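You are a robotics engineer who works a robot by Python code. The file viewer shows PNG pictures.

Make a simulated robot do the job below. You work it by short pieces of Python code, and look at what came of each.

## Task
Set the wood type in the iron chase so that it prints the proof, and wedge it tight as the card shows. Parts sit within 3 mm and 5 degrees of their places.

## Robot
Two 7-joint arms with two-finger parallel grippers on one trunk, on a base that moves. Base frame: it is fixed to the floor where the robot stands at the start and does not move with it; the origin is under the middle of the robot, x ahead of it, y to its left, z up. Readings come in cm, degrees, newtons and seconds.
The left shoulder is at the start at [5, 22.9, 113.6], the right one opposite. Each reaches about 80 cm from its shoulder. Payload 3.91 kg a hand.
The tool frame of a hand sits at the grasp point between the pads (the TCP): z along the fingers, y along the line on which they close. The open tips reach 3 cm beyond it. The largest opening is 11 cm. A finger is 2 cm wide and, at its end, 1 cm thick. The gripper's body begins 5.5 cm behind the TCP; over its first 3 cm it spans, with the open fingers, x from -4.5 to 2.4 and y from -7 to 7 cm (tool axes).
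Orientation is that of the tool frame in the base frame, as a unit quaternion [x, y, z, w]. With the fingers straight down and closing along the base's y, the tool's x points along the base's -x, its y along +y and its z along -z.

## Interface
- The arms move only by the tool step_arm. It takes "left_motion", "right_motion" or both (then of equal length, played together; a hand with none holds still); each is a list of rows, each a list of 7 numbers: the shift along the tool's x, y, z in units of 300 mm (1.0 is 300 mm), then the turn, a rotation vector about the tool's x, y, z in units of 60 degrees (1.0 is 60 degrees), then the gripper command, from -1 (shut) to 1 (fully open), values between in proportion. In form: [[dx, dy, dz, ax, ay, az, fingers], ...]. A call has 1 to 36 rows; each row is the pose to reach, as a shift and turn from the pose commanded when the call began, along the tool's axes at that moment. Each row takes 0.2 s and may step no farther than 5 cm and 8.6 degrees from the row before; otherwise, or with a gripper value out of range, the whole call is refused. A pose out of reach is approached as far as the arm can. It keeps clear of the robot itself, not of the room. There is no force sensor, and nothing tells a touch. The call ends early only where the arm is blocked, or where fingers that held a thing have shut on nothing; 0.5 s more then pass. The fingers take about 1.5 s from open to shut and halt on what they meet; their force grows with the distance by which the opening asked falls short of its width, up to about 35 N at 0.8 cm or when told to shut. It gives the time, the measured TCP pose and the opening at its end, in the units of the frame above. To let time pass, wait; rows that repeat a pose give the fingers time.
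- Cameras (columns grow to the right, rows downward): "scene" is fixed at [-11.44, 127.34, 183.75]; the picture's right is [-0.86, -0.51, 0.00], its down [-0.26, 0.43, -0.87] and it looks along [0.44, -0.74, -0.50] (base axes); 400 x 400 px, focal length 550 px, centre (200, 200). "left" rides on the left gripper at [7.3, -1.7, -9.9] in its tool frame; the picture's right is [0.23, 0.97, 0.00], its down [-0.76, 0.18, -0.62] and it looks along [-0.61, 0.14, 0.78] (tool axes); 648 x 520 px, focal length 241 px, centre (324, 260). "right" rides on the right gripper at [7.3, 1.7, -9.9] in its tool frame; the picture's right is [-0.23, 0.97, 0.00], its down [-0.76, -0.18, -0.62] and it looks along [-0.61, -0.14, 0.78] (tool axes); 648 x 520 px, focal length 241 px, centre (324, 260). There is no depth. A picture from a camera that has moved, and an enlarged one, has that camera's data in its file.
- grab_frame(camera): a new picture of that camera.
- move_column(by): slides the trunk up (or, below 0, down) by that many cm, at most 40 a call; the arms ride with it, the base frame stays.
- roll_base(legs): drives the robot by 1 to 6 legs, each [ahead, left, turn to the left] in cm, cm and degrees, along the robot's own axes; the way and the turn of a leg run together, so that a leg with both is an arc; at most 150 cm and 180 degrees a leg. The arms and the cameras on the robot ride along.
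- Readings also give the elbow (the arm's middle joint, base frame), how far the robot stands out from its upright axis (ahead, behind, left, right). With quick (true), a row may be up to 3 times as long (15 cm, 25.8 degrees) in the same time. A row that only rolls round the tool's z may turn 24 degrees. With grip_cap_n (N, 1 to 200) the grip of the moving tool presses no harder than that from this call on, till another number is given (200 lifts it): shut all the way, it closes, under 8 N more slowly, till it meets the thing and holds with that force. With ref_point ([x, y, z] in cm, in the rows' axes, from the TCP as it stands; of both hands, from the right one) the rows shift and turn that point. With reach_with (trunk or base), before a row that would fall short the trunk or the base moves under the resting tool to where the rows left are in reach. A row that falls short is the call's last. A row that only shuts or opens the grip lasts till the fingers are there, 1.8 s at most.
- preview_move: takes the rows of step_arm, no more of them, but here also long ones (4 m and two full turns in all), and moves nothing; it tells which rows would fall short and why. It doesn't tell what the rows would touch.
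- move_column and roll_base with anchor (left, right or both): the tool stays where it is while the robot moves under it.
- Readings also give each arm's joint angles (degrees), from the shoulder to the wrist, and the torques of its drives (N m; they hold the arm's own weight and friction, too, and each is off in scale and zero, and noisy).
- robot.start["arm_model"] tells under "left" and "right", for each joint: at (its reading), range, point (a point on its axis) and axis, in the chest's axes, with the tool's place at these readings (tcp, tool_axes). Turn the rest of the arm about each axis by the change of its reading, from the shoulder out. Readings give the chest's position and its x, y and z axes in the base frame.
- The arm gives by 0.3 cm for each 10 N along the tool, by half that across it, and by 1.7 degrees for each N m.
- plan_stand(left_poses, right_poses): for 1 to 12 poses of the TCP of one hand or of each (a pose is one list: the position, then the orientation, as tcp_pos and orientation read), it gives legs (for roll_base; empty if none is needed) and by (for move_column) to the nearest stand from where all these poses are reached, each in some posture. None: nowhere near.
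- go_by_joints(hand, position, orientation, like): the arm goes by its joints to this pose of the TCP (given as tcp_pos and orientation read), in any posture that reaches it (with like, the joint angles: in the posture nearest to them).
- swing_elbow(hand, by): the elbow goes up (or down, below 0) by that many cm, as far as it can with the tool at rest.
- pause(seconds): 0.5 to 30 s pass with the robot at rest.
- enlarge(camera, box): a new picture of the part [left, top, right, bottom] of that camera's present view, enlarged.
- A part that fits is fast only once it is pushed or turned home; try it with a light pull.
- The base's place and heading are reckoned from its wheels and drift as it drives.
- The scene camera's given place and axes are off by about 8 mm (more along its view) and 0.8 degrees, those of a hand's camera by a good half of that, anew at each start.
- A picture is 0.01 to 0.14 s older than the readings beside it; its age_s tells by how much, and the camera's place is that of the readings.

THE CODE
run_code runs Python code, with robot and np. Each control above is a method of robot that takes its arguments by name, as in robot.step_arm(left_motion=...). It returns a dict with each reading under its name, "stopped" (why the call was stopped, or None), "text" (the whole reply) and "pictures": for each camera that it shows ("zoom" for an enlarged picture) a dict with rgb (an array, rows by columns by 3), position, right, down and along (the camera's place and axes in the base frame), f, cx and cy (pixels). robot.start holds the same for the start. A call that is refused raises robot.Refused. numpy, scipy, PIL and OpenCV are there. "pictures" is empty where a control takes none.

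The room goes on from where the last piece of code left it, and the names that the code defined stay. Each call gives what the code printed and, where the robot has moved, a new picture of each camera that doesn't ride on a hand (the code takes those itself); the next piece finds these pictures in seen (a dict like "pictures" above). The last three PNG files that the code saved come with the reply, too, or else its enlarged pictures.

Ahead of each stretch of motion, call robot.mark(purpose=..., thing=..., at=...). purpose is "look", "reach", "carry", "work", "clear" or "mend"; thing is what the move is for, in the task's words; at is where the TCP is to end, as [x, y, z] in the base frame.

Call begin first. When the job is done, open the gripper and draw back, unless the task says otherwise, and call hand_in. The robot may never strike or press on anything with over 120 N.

Request:
begin()

```text
The code runs in /workdir/runs/start0.
time_s: 0.0
left_tcp_pos: [38.46, 15.86, 112.36]
left_orientation: [0.0, 1.0, 0.0, 0.001]
left_width: 11.03
left_joint angles: [109.0, 42.3, -78.9, 109.3, -68.0, 107.1, -108.3]
left_joint torques: [10.79, -0.75, 4.78, -1.06, 0.04, 0.05, 0.17]
left_elbow: [27.49, 42.3, 121.86]
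right_tcp_pos: [36.08, -20.8, 115.4]
right_orientation: [0.0, 1.0, 0.0, 0.0]
right_width: 10.99
right_joint angles: [108.0, 49.8, -70.6, 112.0, -64.7, 115.2, -110.0]
right_joint torques: [9.24, -0.97, 5.48, -2.65, 0.11, -0.09, 0.19]
right_elbow: [25.31, -45.3, 120.96]
trunk travel left (down, up): [-35.6, 14.7]
robot x, y, heading: [-0.08, -0.18, -0.1]
stands out: [43.0, 29.5, 48.7, 52.1]
chest position: [0.06, -0.01, 113.53]
chest axes: [[1.0, 0.0, 0.0], [0.0, 1.0, 0.0], [0.0, 0.0, 1.0]]
at 0 s; pictures: scene
```

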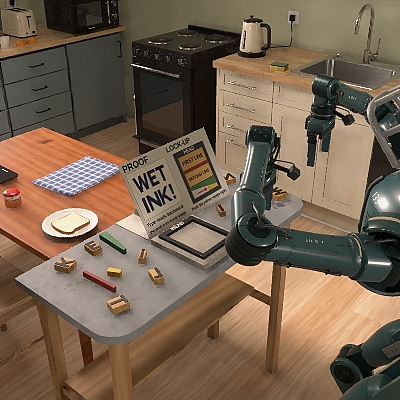

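```python
from PIL import Image
import json
def save(p,name,scale=1):
    im=Image.fromarray(np.asarray(p['rgb']).astype(np.uint8))
    if scale!=1: im=im.resize((int(im.width*scale),int(im.height*scale)),Image.LANCZOS)
    im.save(name)
print(robot.start.keys())
print(robot.start['text'])
print(robot.start['arm_model'])
z=robot.enlarge(camera='scene',box=[110,120,240,250]); print(z['text']); print(z['pictures']['zoom']['rgb'].shape)
save(z['pictures']['zoom'],'z1.png')
l=robot.grab_frame(camera='left'); r=robot.grab_frame(camera='right')
save(l['pictures']['left'],'l.png',1.5); save(r['pictures']['right'],'r.png',1.5)
print({k:v for k,v in l['pictures']['left'].items() if k!='rgb'})
```

```text
dict_keys(['stopped', 'text', 'time_s', 'left_tcp_pos', 'left_orientation', 'left_width', 'left_joint angles', 'left_joint torques', 'left_elbow', 'right_tcp_pos', 'right_orientation', 'right_width', 'right_joint angles', 'right_joint torques', 'right_elbow', 'trunk travel left (down, up)', 'robot x, y, heading', 'stands out', 'chest position', 'chest axes', 'pictures', 'arm_model'])
time_s: 0.0
left_tcp_pos: [38.46, 15.86, 112.36]
left_orientation: [0.0, 1.0, 0.0, 0.001]
left_width: 11.03
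left_joint angles: [109.0, 42.3, -78.9, 109.3, -68.0, 107.1, -108.3]
left_joint torques: [10.79, -0.75, 4.78, -1.06, 0.04, 0.05, 0.17]
left_elbow: [27.49, 42.3, 121.86]
right_tcp_pos: [36.08, -20.8, 115.4]
right_orientation: [0.0, 1.0, 0.0, 0.0]
right_width: 10.99
right_joint angles: [108.0, 49.8, -70.6, 112.0, -64.7, 115.2, -110.0]
right_joint torques: [9.24, -0.97, 5.48, -2.65, 0.11, -0.09, 0.19]
right_elbow: [25.31, -45.3, 120.96]
trunk travel left (down, up): [-35.6, 14.7]
robot x, y, heading: [-0.08, -0.18, -0.1]
stands out: [43.0, 29.5, 48.7, 52.1]
chest position: [0.06, -0.01, 113.53]
chest axes: [[1.0, 0.0, 0.0], [0.0, 1.0, 0.0], [0.0, 0.0, 1.0]]
{'left': {'at': [109.04, 42.32, -78.94, 109.26, -68.05, 107.11, -108.28], 'range': [[-66.0, 170.0], [-23.0, 147.0], [-147.0, 147.0], [2.0, 144.0], [-164.0, 164.0], [-115.0, 115.0], [-172.0, 172.0]], 'point': [[5.0, 16.46, 0.0], [5.0, 22.9, 0.0], [11.5, 29.16, 2.24], [27.79, 42.32, 8.27], [32.36, 34.4, 11.82], [38.48, 15.9, 17.84], [38.49, 15.9, 12.34]], 'axis': [[0.0, -1.0, 0.0], [-0.3262, 0.0, 0.9453], [-0.699, -0.6733, -0.2412], [0.4423, -0.1419, -0.8856], [-0.3, 0.9071, -0.2951], [0.9493, 0.3145, 0.0016], [-0.0018, 0.0004, 1.0]], 'slides': [False, False, False, False, False, False, False], 'tcp': [38.52, 15.89, -1.16], 'tool_axes': [[-1.0, -0.0008, -0.0018], [-0.0008, 1.0, -0.0004], [0.0018, -0.0004, -1.0]]}, 'right': {'at': [107.98, 49.8, -70.55, 111.98, -64.73, 115.16, -110.05], 'range': [[-66.0, 170.0], [-23.0, 147.0], [-147.0, 147.0], [2.0, 144.0], [-164.0, 164.0], [-115.0, 115.0], [-172.0, 172.0]], 'point': [[5.0, -16.46, 0.0], [5.0, -22.9, 0.0], [10.71, -30.0, 1.85], [25.2, -45.36, 7.25], [29.75, -38.16, 12.11], [36.08, -20.81, 20.78], [36.08, -20.81, 15.28]], 'axis': [[0.0, -1.0, 0.0], [0.3086, 0.0, -0.9512], [0.614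, -0.7638, 0.1992], [-0.5329, -0.2149, 0.8184], [0.3102, 0.8502, 0.4253], [-0.9394, 0.3428, -0.0001], [0.0001, 0.0001, -1.0]], 'slides': [False, False, False, False, False, False, False], 'tcp': [36.08, -20.81, 1.78], 'tool_axes': [[-1.0, 0.0, -0.0001], [0.0, 1.0, 0.0001], [0.0001, 0.0001, -1.0]]}}
3.08 times; it has an f, cx and cy of its own
(400, 400, 3)
{'position': array([ 31.2 ,  14.13, 122.35]), 'right': array([-0.2275,  0.9738, -0.001 ]), 'down': array([0.7609, 0.1785, 0.6238]), 'along': array([ 0.6076,  0.1412, -0.7816]), 'f': 241.4, 'cx': 324.0, 'cy': 260.0, 'age_s': 0.049}
at 0 s; pictures: z1.png, l.png, r.png
```

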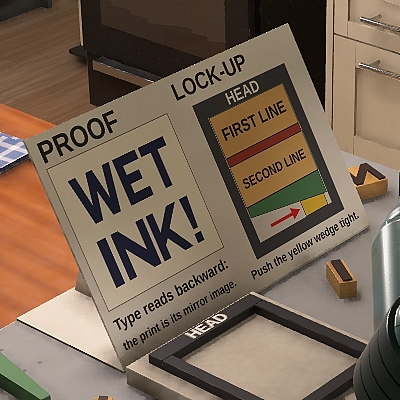

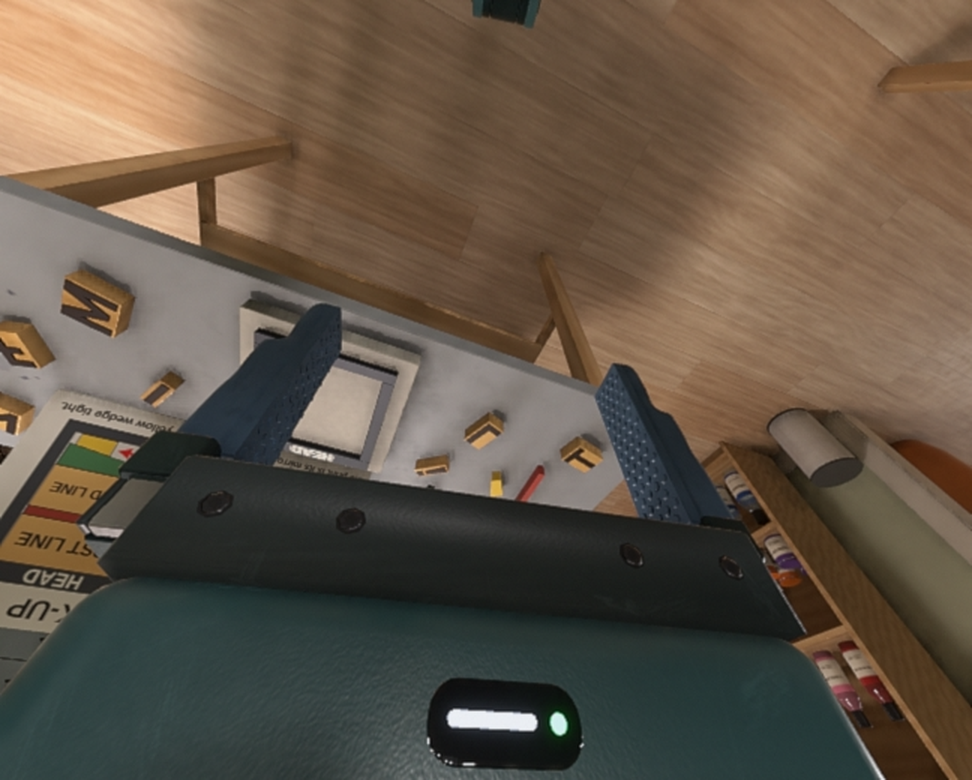

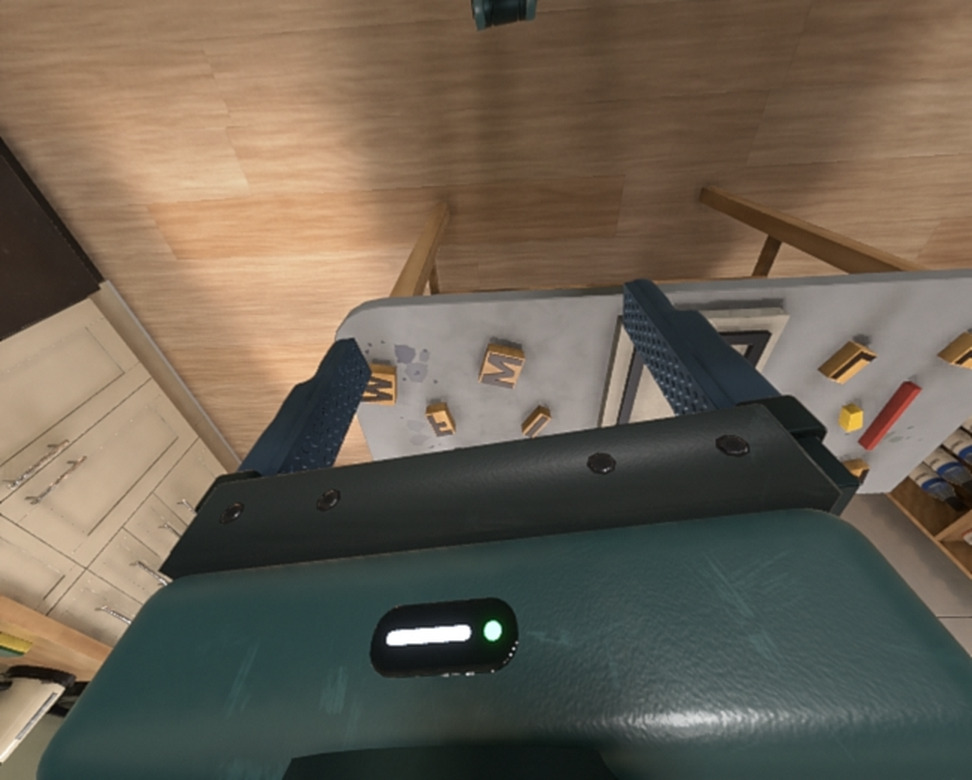

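```python
def zoom(cam,box,name=None,scale=2):
    z=robot.enlarge(camera=cam,box=box); p=z['pictures']['zoom']
    if name: save(p,name,scale)
    return p
zc=zoom('scene',[165,135,231,205],'z1.png',2.5)
zl=zoom('scene',[45,220,115,290],'z2.png',2.5)
zl2=zoom('scene',[95,245,170,320],'z3.png',2.5)
print({k:v for k,v in zl.items() if k!='rgb'}, zl['rgb'].shape)
```

```text
{'position': array([-11.44, 127.34, 183.75]), 'right': array([-0.8586, -0.5127,  0.    ]), 'down': array([-0.2562,  0.429 , -0.8662]), 'along': array([ 0.4441, -0.7437, -0.4997]), 'f': 3140.0, 'cx': 885.7, 'cy': -114.3, 'age_s': 0.032} (400, 400, 3)
at 0 s; pictures: z1.png, z2.png, z3.png
```

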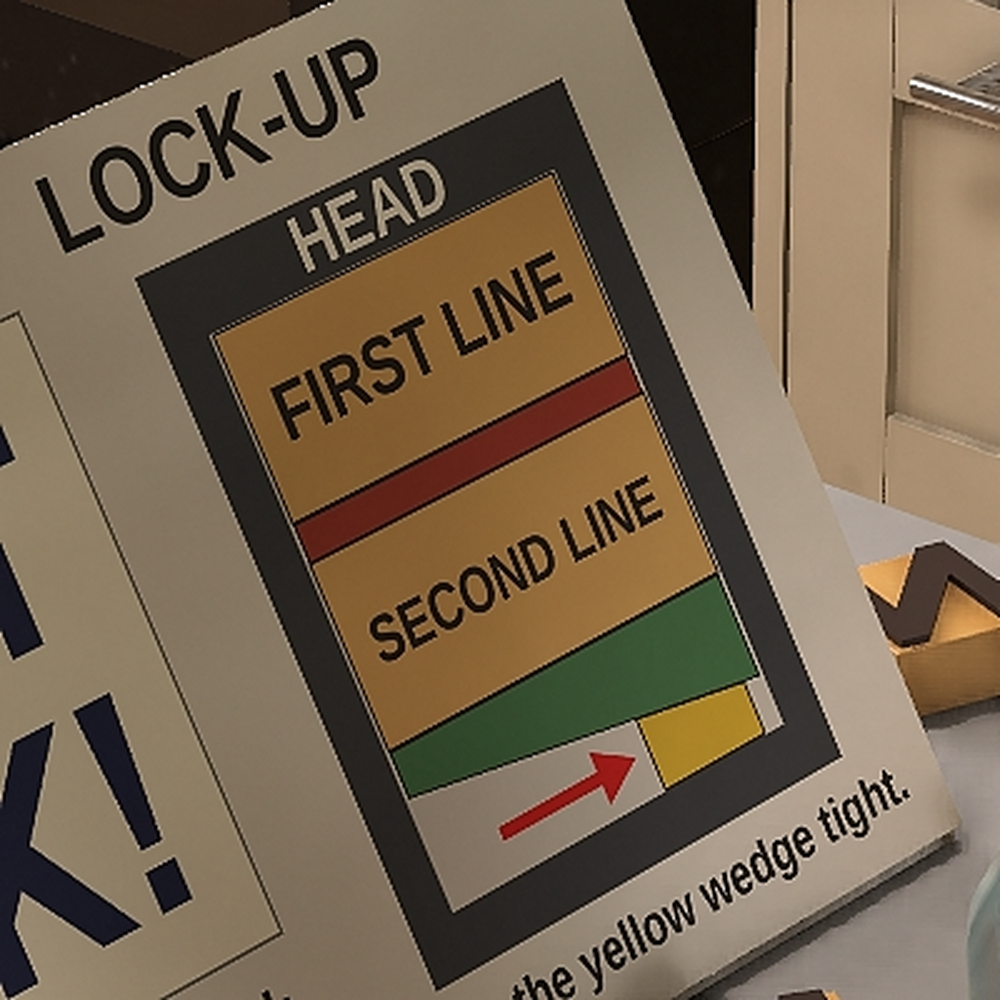

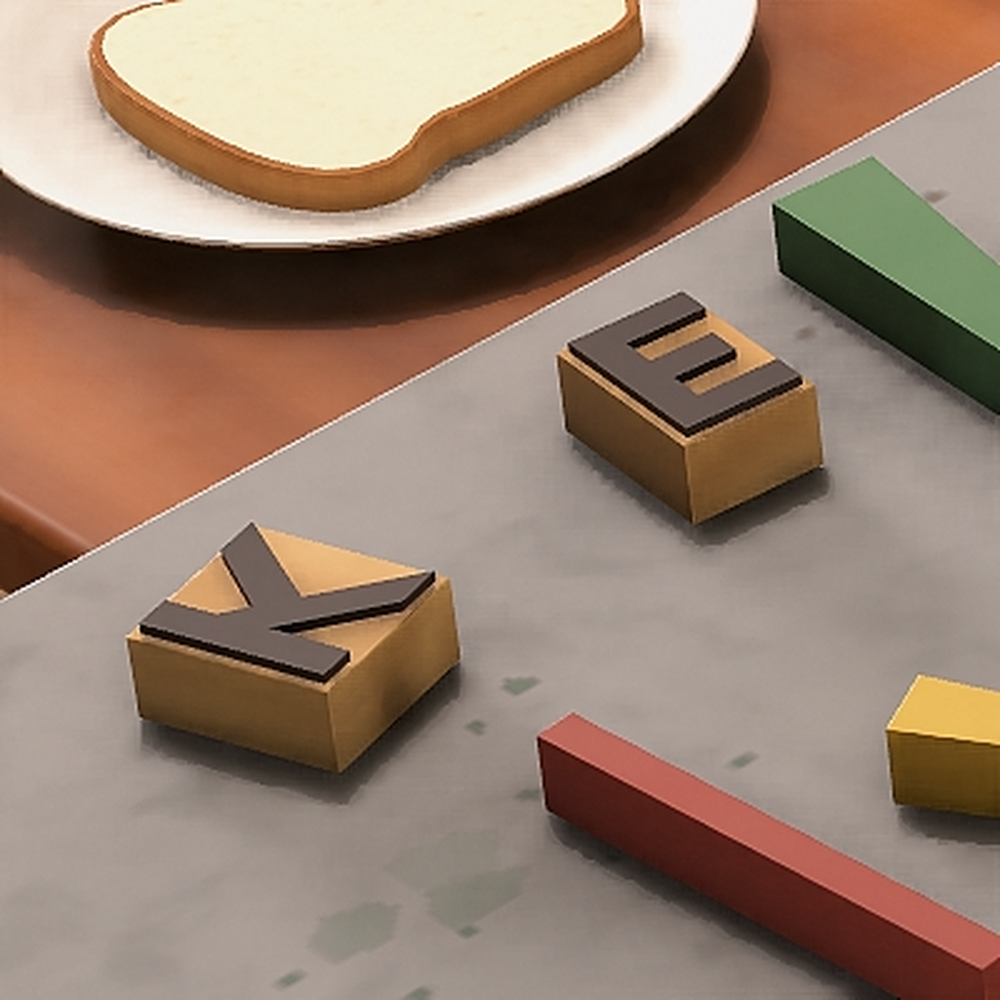

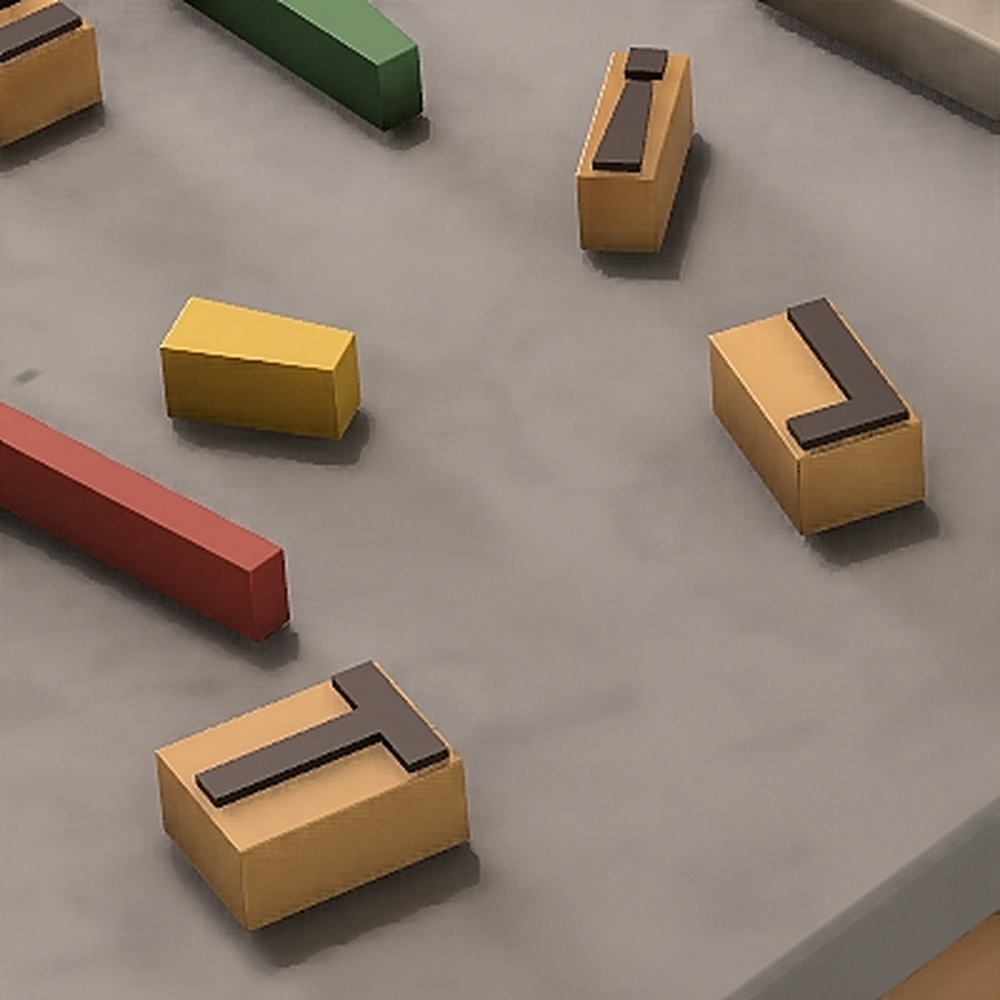

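```python
zc=zoom('scene',[150,200,240,280],'z1.png',2.5)
zr=zoom('scene',[205,160,305,240],'z2.png',2.5)
zr2=zoom('right',[215,190,395,330],'z3.png',2)
print(zr2['rgb'].shape)
```

```text
(520, 648, 3)
at 0 s; pictures: z1.png, z2.png, z3.png
```

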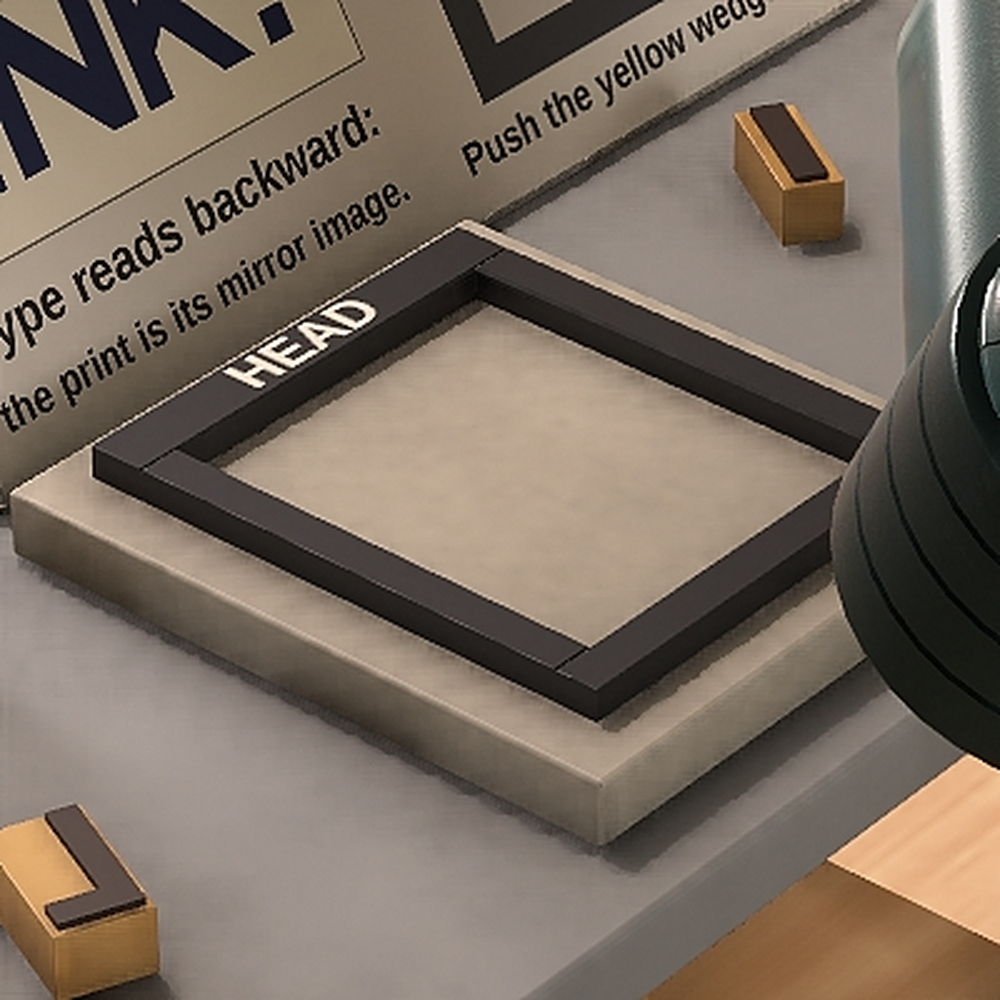

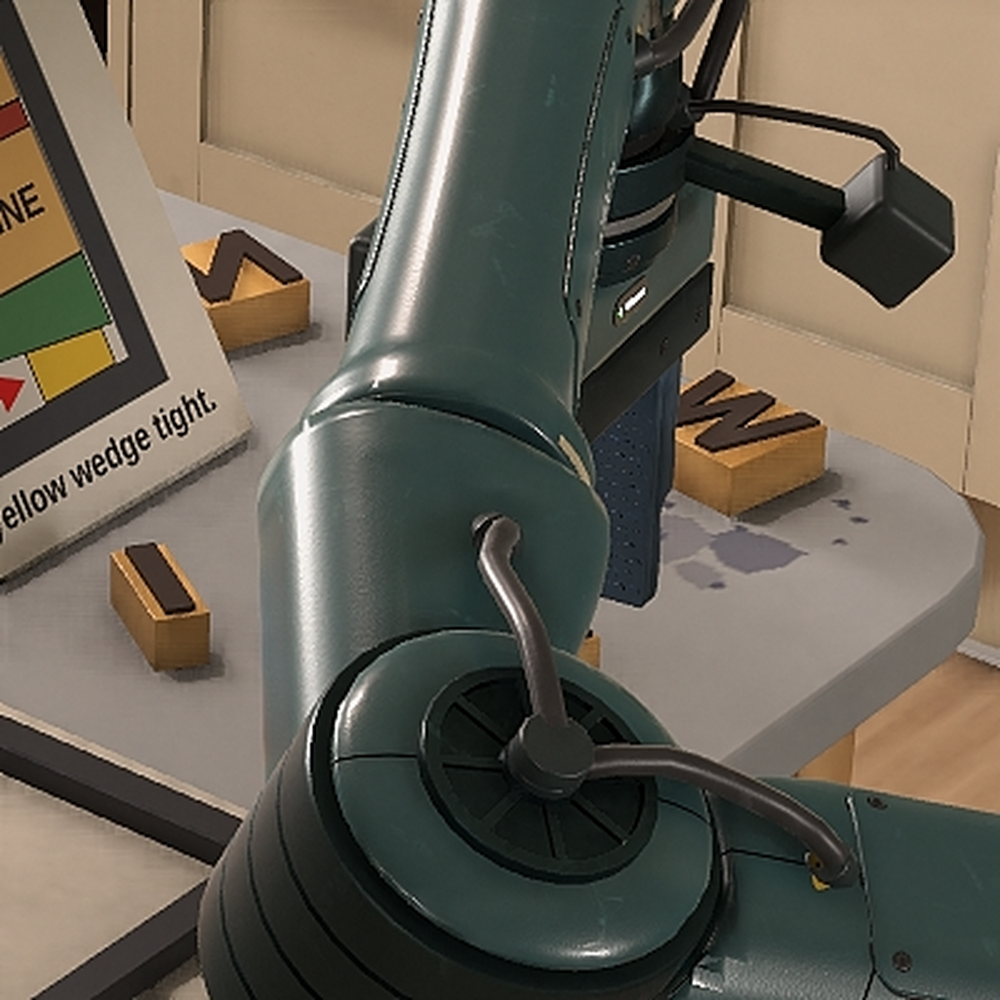

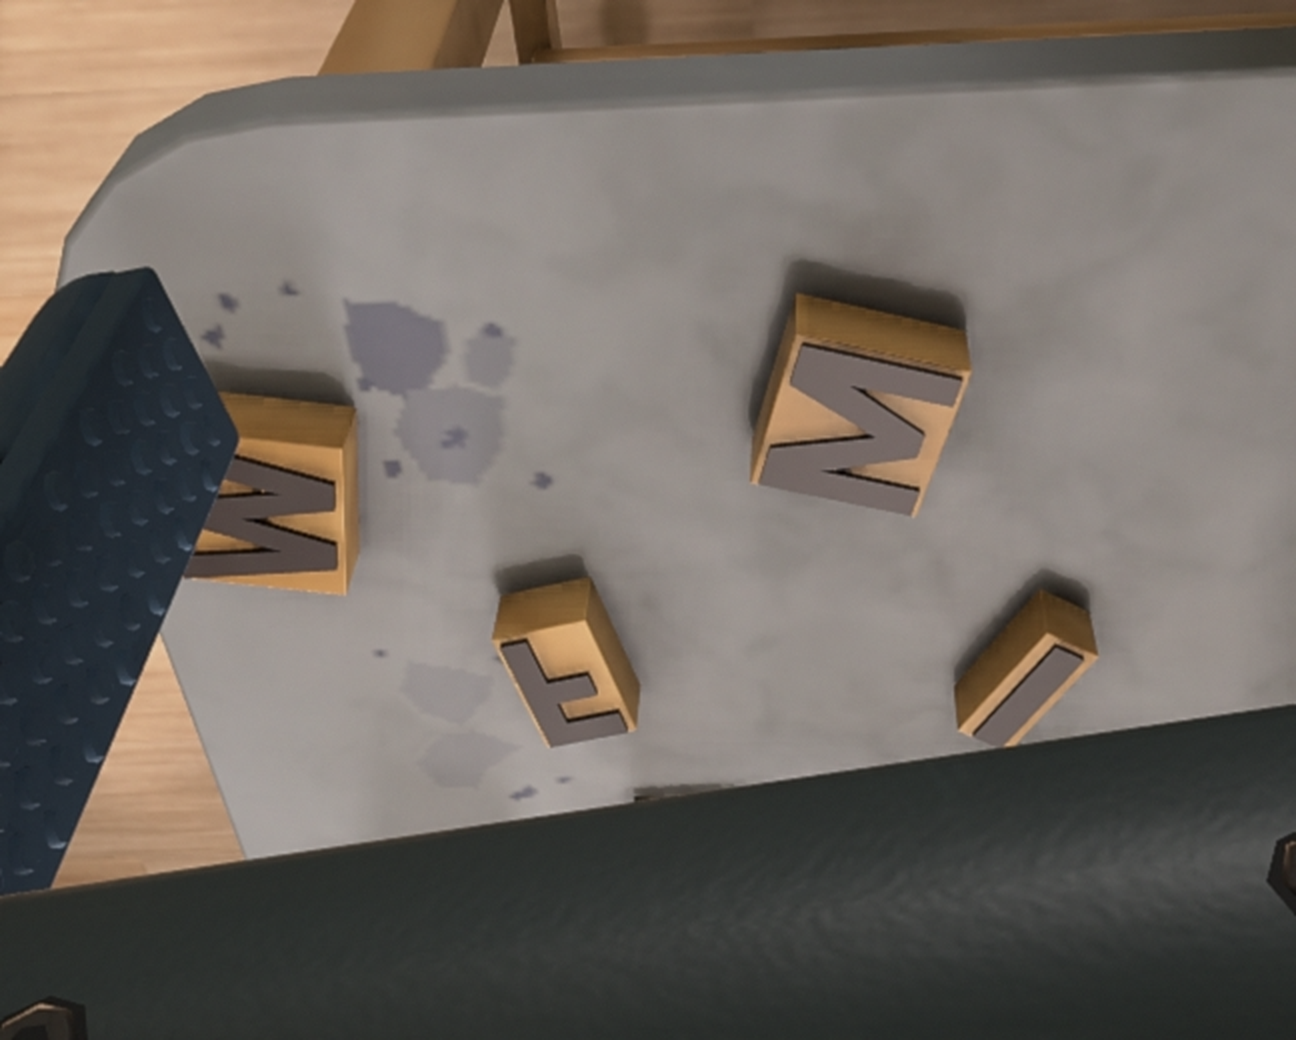

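```python
a=zoom('left',[0,170,150,300],'z1.png',2)
b=zoom('left',[150,190,310,320],'z2.png',2)
c=zoom('right',[500,200,648,330],'z3.png',2)
for p in (a,b,c): print({k:v for k,v in p.items() if k!='rgb'})
```

```text
{'position': array([ 31.2 ,  14.13, 122.35]), 'right': array([-0.2275,  0.9738, -0.001 ]), 'down': array([0.7609, 0.1785, 0.6238]), 'along': array([ 0.6076,  0.1412, -0.7816]), 'f': 965.5, 'cx': 1296.0, 'cy': 360.0, 'age_s': 0.049}
{'position': array([ 31.2 ,  14.13, 122.35]), 'right': array([-0.2275,  0.9738, -0.001 ]), 'down': array([0.7609, 0.1785, 0.6238]), 'along': array([ 0.6076,  0.1412, -0.7816]), 'f': 965.5, 'cx': 700.0, 'cy': 280.0, 'age_s': 0.049}
{'position': array([ 28.7 , -19.  , 125.18]), 'right': array([0.2261, 0.9741, 0.0011]), 'down': array([ 0.7613, -0.1775,  0.6236]), 'along': array([ 0.6077, -0.1403, -0.7817]), 'f': 965.5, 'cx': -648.0, 'cy': 240.0, 'age_s': 0.048}
at 0 s; pictures: z1.png, z2.png, z3.png
```

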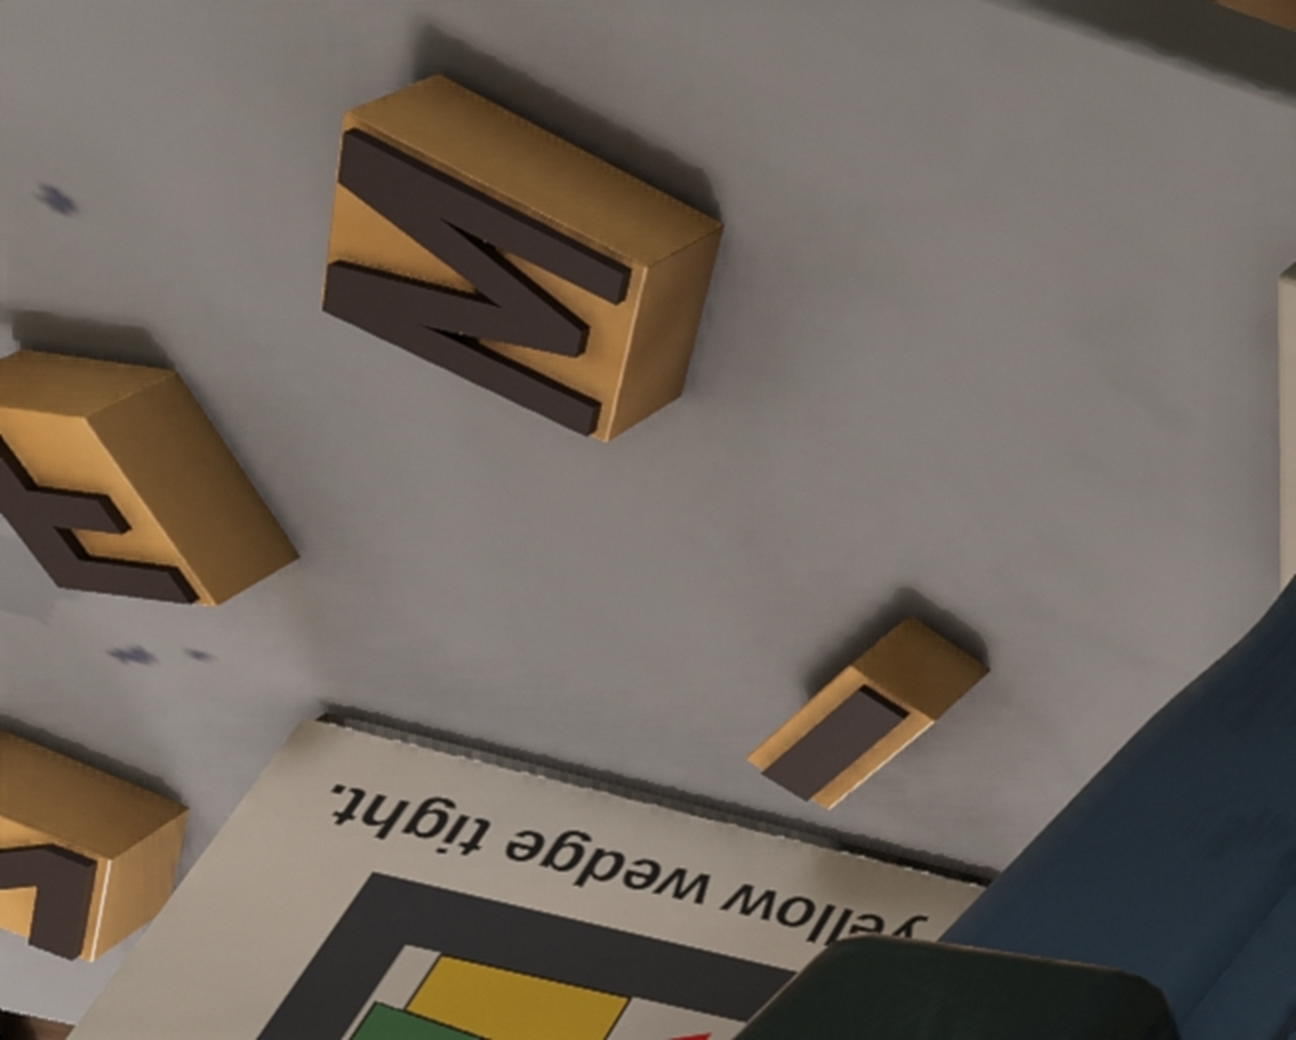

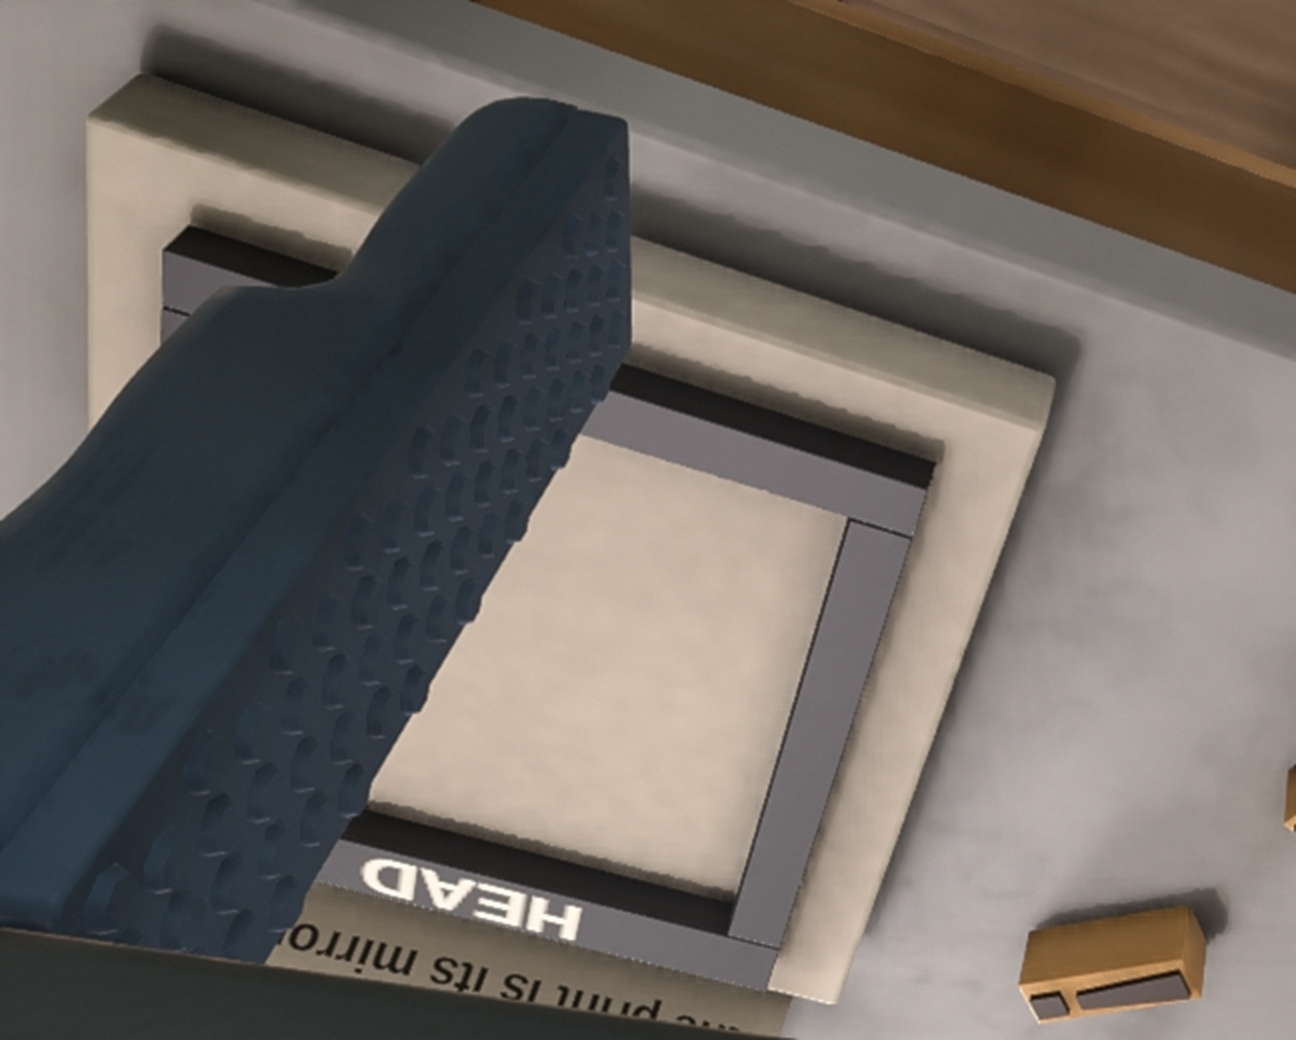

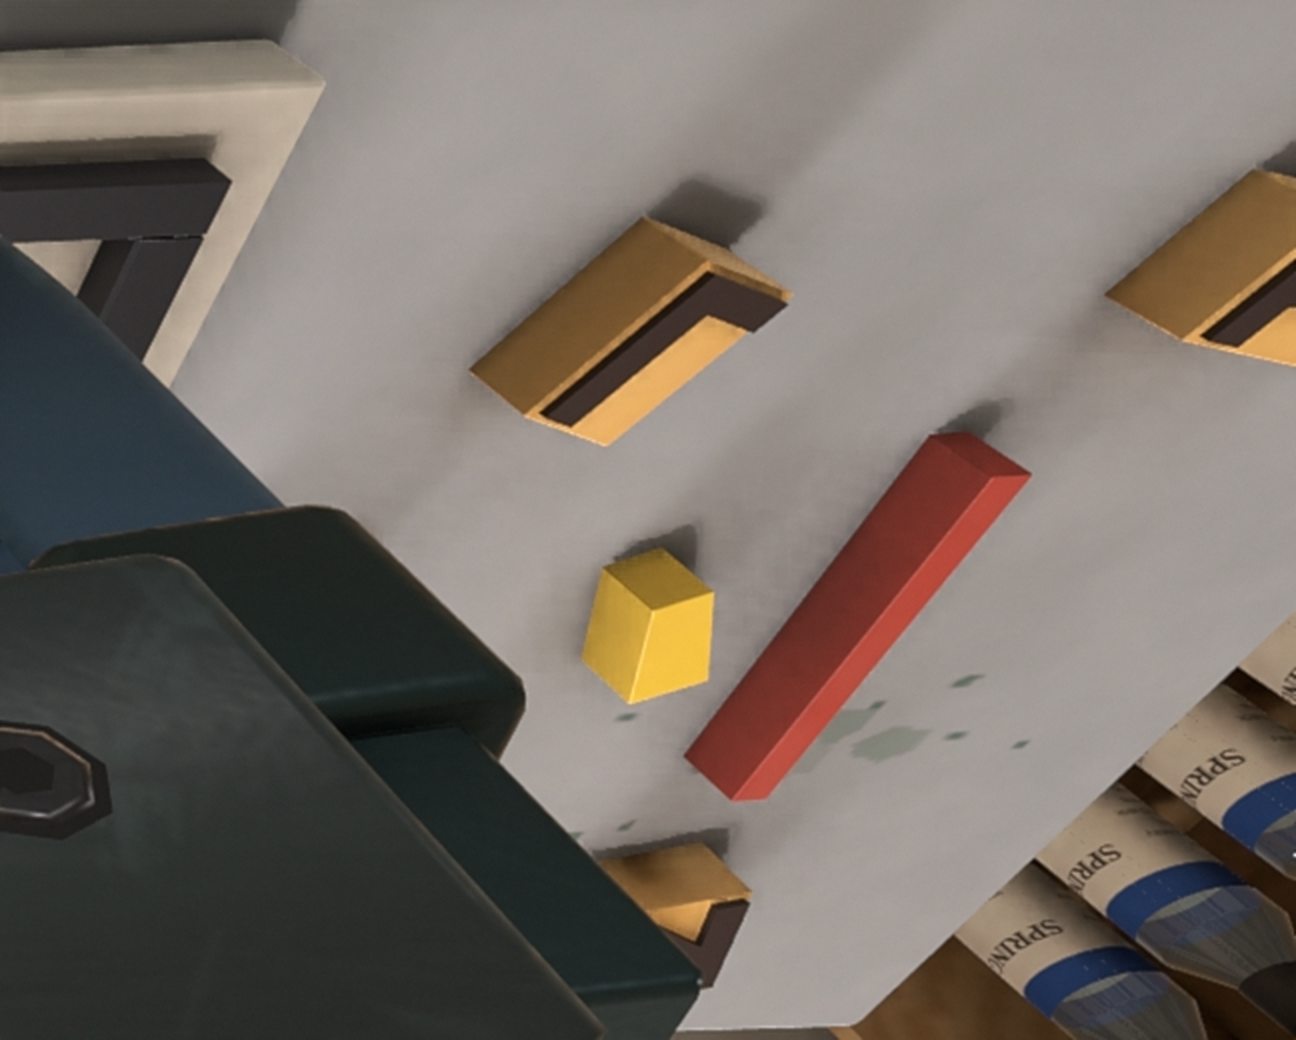

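```python
from scipy.spatial.transform import Rotation as Rot
from scipy.optimize import least_squares
import cv2
np.set_printoptions(precision=2,suppress=True,linewidth=160)
def camR(p):
    M=np.array([p['right'],p['down'],p['along']]).T
    u,s,vt=np.linalg.svd(M); return u@vt
def nrm(p,uv,s=1): return np.array([(uv[0]/s-p['cx'])/p['f'],(uv[1]/s-p['cy'])/p['f']])
P0={'zl':(zl,2.5,'scene'),'zl2':(zl2,2.5,'scene'),'zc':(zc,2.5,'scene'),'zr':(zr,2.5,'scene'),'zr2':(zr2,2,'right'),'a':(a,2,'left'),'b':(b,2,'left'),'c':(c,2,'right')}
C0={
'ch_ot_nl':{'zc':(598,689),'b':(928,487),'c':(231,181)},
'ch_ob_nl':{'zc':(598,720),'b':(935,463),'c':(206,159)},
'ch_it_nl':{'zc':(588,648),'b':(848,518),'c':(133,239)},
'ch_ot_fl':{'zc':(93,444),'b':(768,988)},
'ch_it_fl':{'zc':(177,449),'b':(729,934)},
'st_t_nl':{'zc':(603,785),'b':(1043,428),'c':(325,82)},
'st_b_nl':{'zc':(603,848),'b':(1055,378),'c':(275,41)},
'I_fl':{'zc':(734,114),'a':(829,809)},
'I_fr':{'zc':(793,105),'a':(748,760),'zr2':(957,729)},
'I_nr':{'zc':(845,180),'a':(853,666),'zr2':(1047,631)},
'I_nl':{'zc':(783,189),'a':(934,719),'zr2':(1098,656)},
'I_bnl':{'zc':(783,246),'a':(989,669),'zr2':(1088,613)},
'I_bnr':{'zc':(845,236),'a':(910,618),'zr2':(1042,590)},
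'M_nr':{'a':(345,113),'zr2':(797,335)},
'M_nl':{'a':(648,266),'zr2':(970,372)},
'M_fl':{'a':(607,441),'zr2':(917,516)},
'M_bnr':{'a':(438,74),'zr2':(797,294)},
'M_bnl':{'a':(722,225),'zr2':(965,329)},
'L_fl':{'zl2':(709,336),'c':(605,446)},
'L_nr':{'zl2':(921,420),'c':(708,263)},
'L_nl':{'zl2':(801,458),'c':(793,295)},
'L_bnr':{'zl2':(924,498),'c':(644,216)},
'Y1':{'zl2':(161,346),'c':(708,680)},
'Y2':{'zl2':(191,297),'c':(631,703)},
'Y3':{'zl2':(355,333),'c':(652,609)},
'Y4':{'zl2':(334,369),'c':(713,591)},
'R_nl':{'zl2':(250,571),'c':(1031,474)},
'R_nr':{'zl2':(283,548),'c':(991,477)},
'R_fl':{'zl':(538,737),'c':(768,798)},
'R_fr':{'zl':(573,713),'c':(734,800)},
'X1':{'zl2':(577,176),'b':(1202,997)},
'X2':{'zl2':(655,178),'b':(1185,960)},
'X3':{'zl2':(690,56),'b':(1019,984)},
'X4':{'zl2':(612,54),'b':(1039,1023)},
}
CAL={'scene':np.zeros(6),'left':np.zeros(6),'right':np.zeros(6)}
def pose(p,cam,cal=None):
    d=(cal or CAL)[cam]; R=camR(p)
    return np.array(p['position'])+R@d[:3], R@Rot.from_rotvec(d[3:]).as_matrix()
def tri(obs):
    A=np.zeros((3,3));bb=np.zeros(3)
    for o,d in obs:
        d=d/np.linalg.norm(d);M=np.eye(3)-np.outer(d,d);A+=M;bb+=M@o
    return np.linalg.solve(A,bb)
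names=list(C0)
X0=[]
for n in names:
    obs=[]
    for k,uv in C0[n].items():
        p,s,cam=P0[k];o,R=pose(p,cam);obs.append((o,R@np.r_[nrm(p,uv,s),1]))
    X0.append(tri(obs))
def res(x):
    cal={'scene':x[:6],'left':x[6:12],'right':x[12:18]};X=x[18:].reshape(-1,3);r=[]
    ps={k:pose(v[0],v[2],cal) for k,v in P0.items()}
    for n,Xi in zip(names,X):
        for k,uv in C0[n].items():
            p,s,cam=P0[k];o,R=ps[k];q=R.T@(Xi-o)
            r+=list((q[:2]/q[2]-nrm(p,uv,s))*p['f']*s/2.0)
    r+=list(x[:3]/np.array([.6,.6,1.2]))+list(x[3:6]/np.radians(.6))
    for j in (6,12): r+=list(x[j:j+3]/.35)+list(x[j+3:j+6]/np.radians(.35))
    return np.array(r)
sol=least_squares(res,np.r_[np.zeros(18),np.ravel(X0)],loss='soft_l1')
for j in (0,6,12): print(sol.x[j:j+3],np.degrees(sol.x[j+3:j+6]))
for n,X,x0 in zip(names,sol.x[18:].reshape(-1,3),X0): print(n,X,x0)
print(np.std(sol.fun),np.abs(sol.fun).max())
```

```text
[-0.35 -0.02  0.99] [ 0.42 -0.25  0.46]
[ 0.28 -0.36  0.04] [0.22 0.43 0.42]
[-0.16  0.32 -0.08] [-0.3   0.06 -0.27]
ch_ot_nl [58.66 10.07 86.44] [58.17  9.91 86.28]
ch_ob_nl [58.66 10.08 85.45] [58.18  9.92 85.27]
ch_it_nl [60.    8.33 86.3 ] [59.48  8.19 86.16]
ch_ot_fl [77.36  7.06 86.52] [76.61  6.96 86.46]
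ch_it_fl [75.2   5.95 86.48] [74.48  5.85 86.42]
st_t_nl [57.22 12.37 85.27] [56.76 12.2  85.07]
st_b_nl [57.16 12.42 83.29] [56.73 12.26 83.03]
I_fl [ 72.2  -21.51  84.75] [ 70.42 -20.15  85.91]
I_fr [ 70.83 -22.91  84.77] [ 69.81 -22.59  85.1 ]
I_nr [ 67.01 -19.42  84.86] [ 66.11 -19.2   85.12]
I_nl [ 68.39 -17.99  84.88] [ 67.51 -17.79  85.1 ]
I_bnl [ 68.43 -18.02  82.77] [ 67.56 -17.84  82.99]
I_bnr [ 66.97 -19.36  82.91] [ 66.1  -19.16  83.14]
M_nr [ 54.42 -24.72  84.89] [ 53.81 -24.3   86.19]
M_nl [ 56.7  -20.25  84.87] [ 56.09 -19.99  86.08]
M_fl [ 61.42 -22.61  84.93] [ 60.7  -22.29  86.13]
M_bnr [ 54.39 -24.7   82.81] [ 53.77 -24.27  84.2 ]
M_bnl [ 56.65 -20.22  82.87] [ 56.   -19.94  84.16]
L_fl [70.37 22.61 85.27] [69.52 22.68 84.58]
L_nr [64.56 22.83 85.34] [63.7  22.92 84.69]
L_nl [66.05 25.25 85.35] [65.21 25.34 84.69]
L_bnr [64.53 22.89 83.24] [63.66 23.   82.59]
Y1 [80.75 28.92 85.18] [79.94 28.97 84.4 ]
Y2 [81.35 27.14 85.15] [80.53 27.18 84.37]
Y3 [77.37 26.31 85.11] [76.53 26.37 84.36]
Y4 [76.91 27.65 85.16] [76.09 27.7  84.41]
R_nl [74.06 34.16 85.17] [73.27 34.23 84.43]
R_nr [73.95 33.18 85.16] [73.16 33.25 84.43]
R_fl [86.81 32.8  85.19] [86.03 32.83 84.36]
R_fr [86.71 31.82 85.2 ] [85.92 31.86 84.37]
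X1 [76.43 19.3  85.38] [75.97 19.03 85.  ]
X2 [74.79 18.53 85.45] [74.34 18.26 85.07]
X3 [77.09 13.97 85.29] [76.53 13.76 85.03]
X4 [78.79 14.75 85.25] [78.21 14.55 85.  ]
0.3763728903573096 1.2904832499913912
at 0 s; pictures: none, as the robot has not moved
```

```python
tops=['I_fl','I_fr','I_nr','I_nl','M_nr','M_nl','M_fl','L_fl','L_nr','L_nl','X1','X2','X3','X4']
bots=['I_bnl','I_bnr','M_bnr','M_bnl','L_bnr','st_b_nl']
def res2(x):
    r=res(x);X=x[18:].reshape(-1,3)
    zt=np.array([X[names.index(n),2] for n in tops]);zb=np.array([X[names.index(n),2] for n in bots])
    return np.r_[r,(zt-zt.mean())/.03,(zb-zb.mean())/.03]
sol=least_squares(res2,sol.x)
for j in (0,6,12): print(sol.x[j:j+3],np.degrees(sol.x[j+3:j+6]))
PT={n:X for n,X in zip(names,sol.x[18:].reshape(-1,3))}
for n in names: print(n,PT[n])
CAL={'scene':sol.x[:6].copy(),'left':sol.x[6:12].copy(),'right':sol.x[12:18].copy()}
def proj(p,cam,X):
    o,R=pose(p,cam);q=(np.asarray(X,float)-o)@R
    return np.stack([q[...,0]/q[...,2]*p['f']+p['cx'],q[...,1]/q[...,2]*p['f']+p['cy']],-1)
def onz(p,cam,uv,z,s=1):
    o,R=pose(p,cam);d=R@np.r_[nrm(p,uv,s),1];return o+d*(z-o[2])/d[2]
def ortho(p,cam,z,xr,yr,ppc,grid=None):
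    xs=xr[1]-(np.arange(int((xr[1]-xr[0])*ppc))+.5)/ppc; ys=yr[1]-(np.arange(int((yr[1]-yr[0])*ppc))+.5)/ppc
    X=np.stack(list(np.meshgrid(xs,ys,indexing='ij'))+[np.full((len(xs),len(ys)),z)],-1)
    uv=proj(p,cam,X).astype(np.float32)-.5
    im=cv2.remap(np.ascontiguousarray(p['rgb']).astype(np.uint8),uv[...,0],uv[...,1],cv2.INTER_CUBIC)
    if grid:
        ov=im.copy()
        for x in np.arange(np.ceil(xr[0]/grid)*grid,xr[1],grid):
            v=int((xr[1]-x)*ppc);cv2.line(ov,(0,v),(im.shape[1],v),(0,255,255),1)
        for y in np.arange(np.ceil(yr[0]/grid)*grid,yr[1],grid):
            u=int((yr[1]-y)*ppc);cv2.line(ov,(u,0),(u,im.shape[0]),(0,255,255),1)
        im=cv2.addWeighted(im,.75,ov,.25,0)
        for x in np.arange(np.ceil(xr[0]/grid)*grid,xr[1],grid):
            v=int((xr[1]-x)*ppc);cv2.putText(im,'%g'%x,(2,v-2),0,.4,(0,255,255),1)
        for y in np.arange(np.ceil(yr[0]/grid)*grid,yr[1],grid):
            u=int((yr[1]-y)*ppc);cv2.putText(im,'%g'%y,(u+2,12),0,.4,(0,255,255),1)
    return im
sA=zoom('scene',[10,100,310,400],'z1.png',2.5)
Image.fromarray(ortho(sA,'scene',83.1,(30,125),(-70,70),9,10)).save('z2.png')
sB=zoom('scene',[200,200,400,400],'z3.png',2.5)
```

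```text
[-0.65  0.23  1.12] [ 0.67 -0.06  0.27]
[ 0.2  -0.34 -0.12] [0.18 0.12 0.17]
[-0.15  0.31 -0.05] [-0.63  0.17 -0.45]
ch_ot_nl [58.44  9.78 86.96]
ch_ob_nl [58.44  9.78 85.98]
ch_it_nl [59.77  8.06 86.84]
ch_ot_fl [77.07  6.77 87.05]
ch_it_fl [74.92  5.68 87.02]
st_t_nl [57.02 12.05 85.78]
st_b_nl [56.98 12.11 83.77]
I_fl [ 71.63 -21.31  85.77]
I_fr [ 70.29 -22.73  85.77]
I_nr [ 66.57 -19.33  85.77]
I_nl [ 67.94 -17.93  85.77]
I_bnl [ 67.94 -17.94  83.74]
I_bnr [ 66.58 -19.33  83.77]
M_nr [ 54.17 -24.6   85.77]
M_nl [ 56.4  -20.17  85.76]
M_fl [ 61.1  -22.53  85.78]
M_bnr [ 54.13 -24.57  83.75]
M_bnl [ 56.37 -20.16  83.75]
L_fl [70.1  22.33 85.76]
L_nr [64.33 22.52 85.78]
L_nl [65.82 24.94 85.78]
L_bnr [64.29 22.57 83.74]
Y1 [80.41 28.67 85.66]
Y2 [81.01 26.89 85.65]
Y3 [77.05 26.05 85.59]
Y4 [76.6  27.38 85.63]
R_nl [73.78 33.86 85.59]
R_nr [73.67 32.88 85.59]
R_fl [86.42 32.55 85.68]
R_fr [86.32 31.58 85.69]
X1 [76.22 18.93 85.78]
X2 [74.62 18.14 85.79]
X3 [76.83 13.65 85.77]
X4 [78.49 14.45 85.76]
at 0 s; pictures: z1.png, z2.png, z3.png
```

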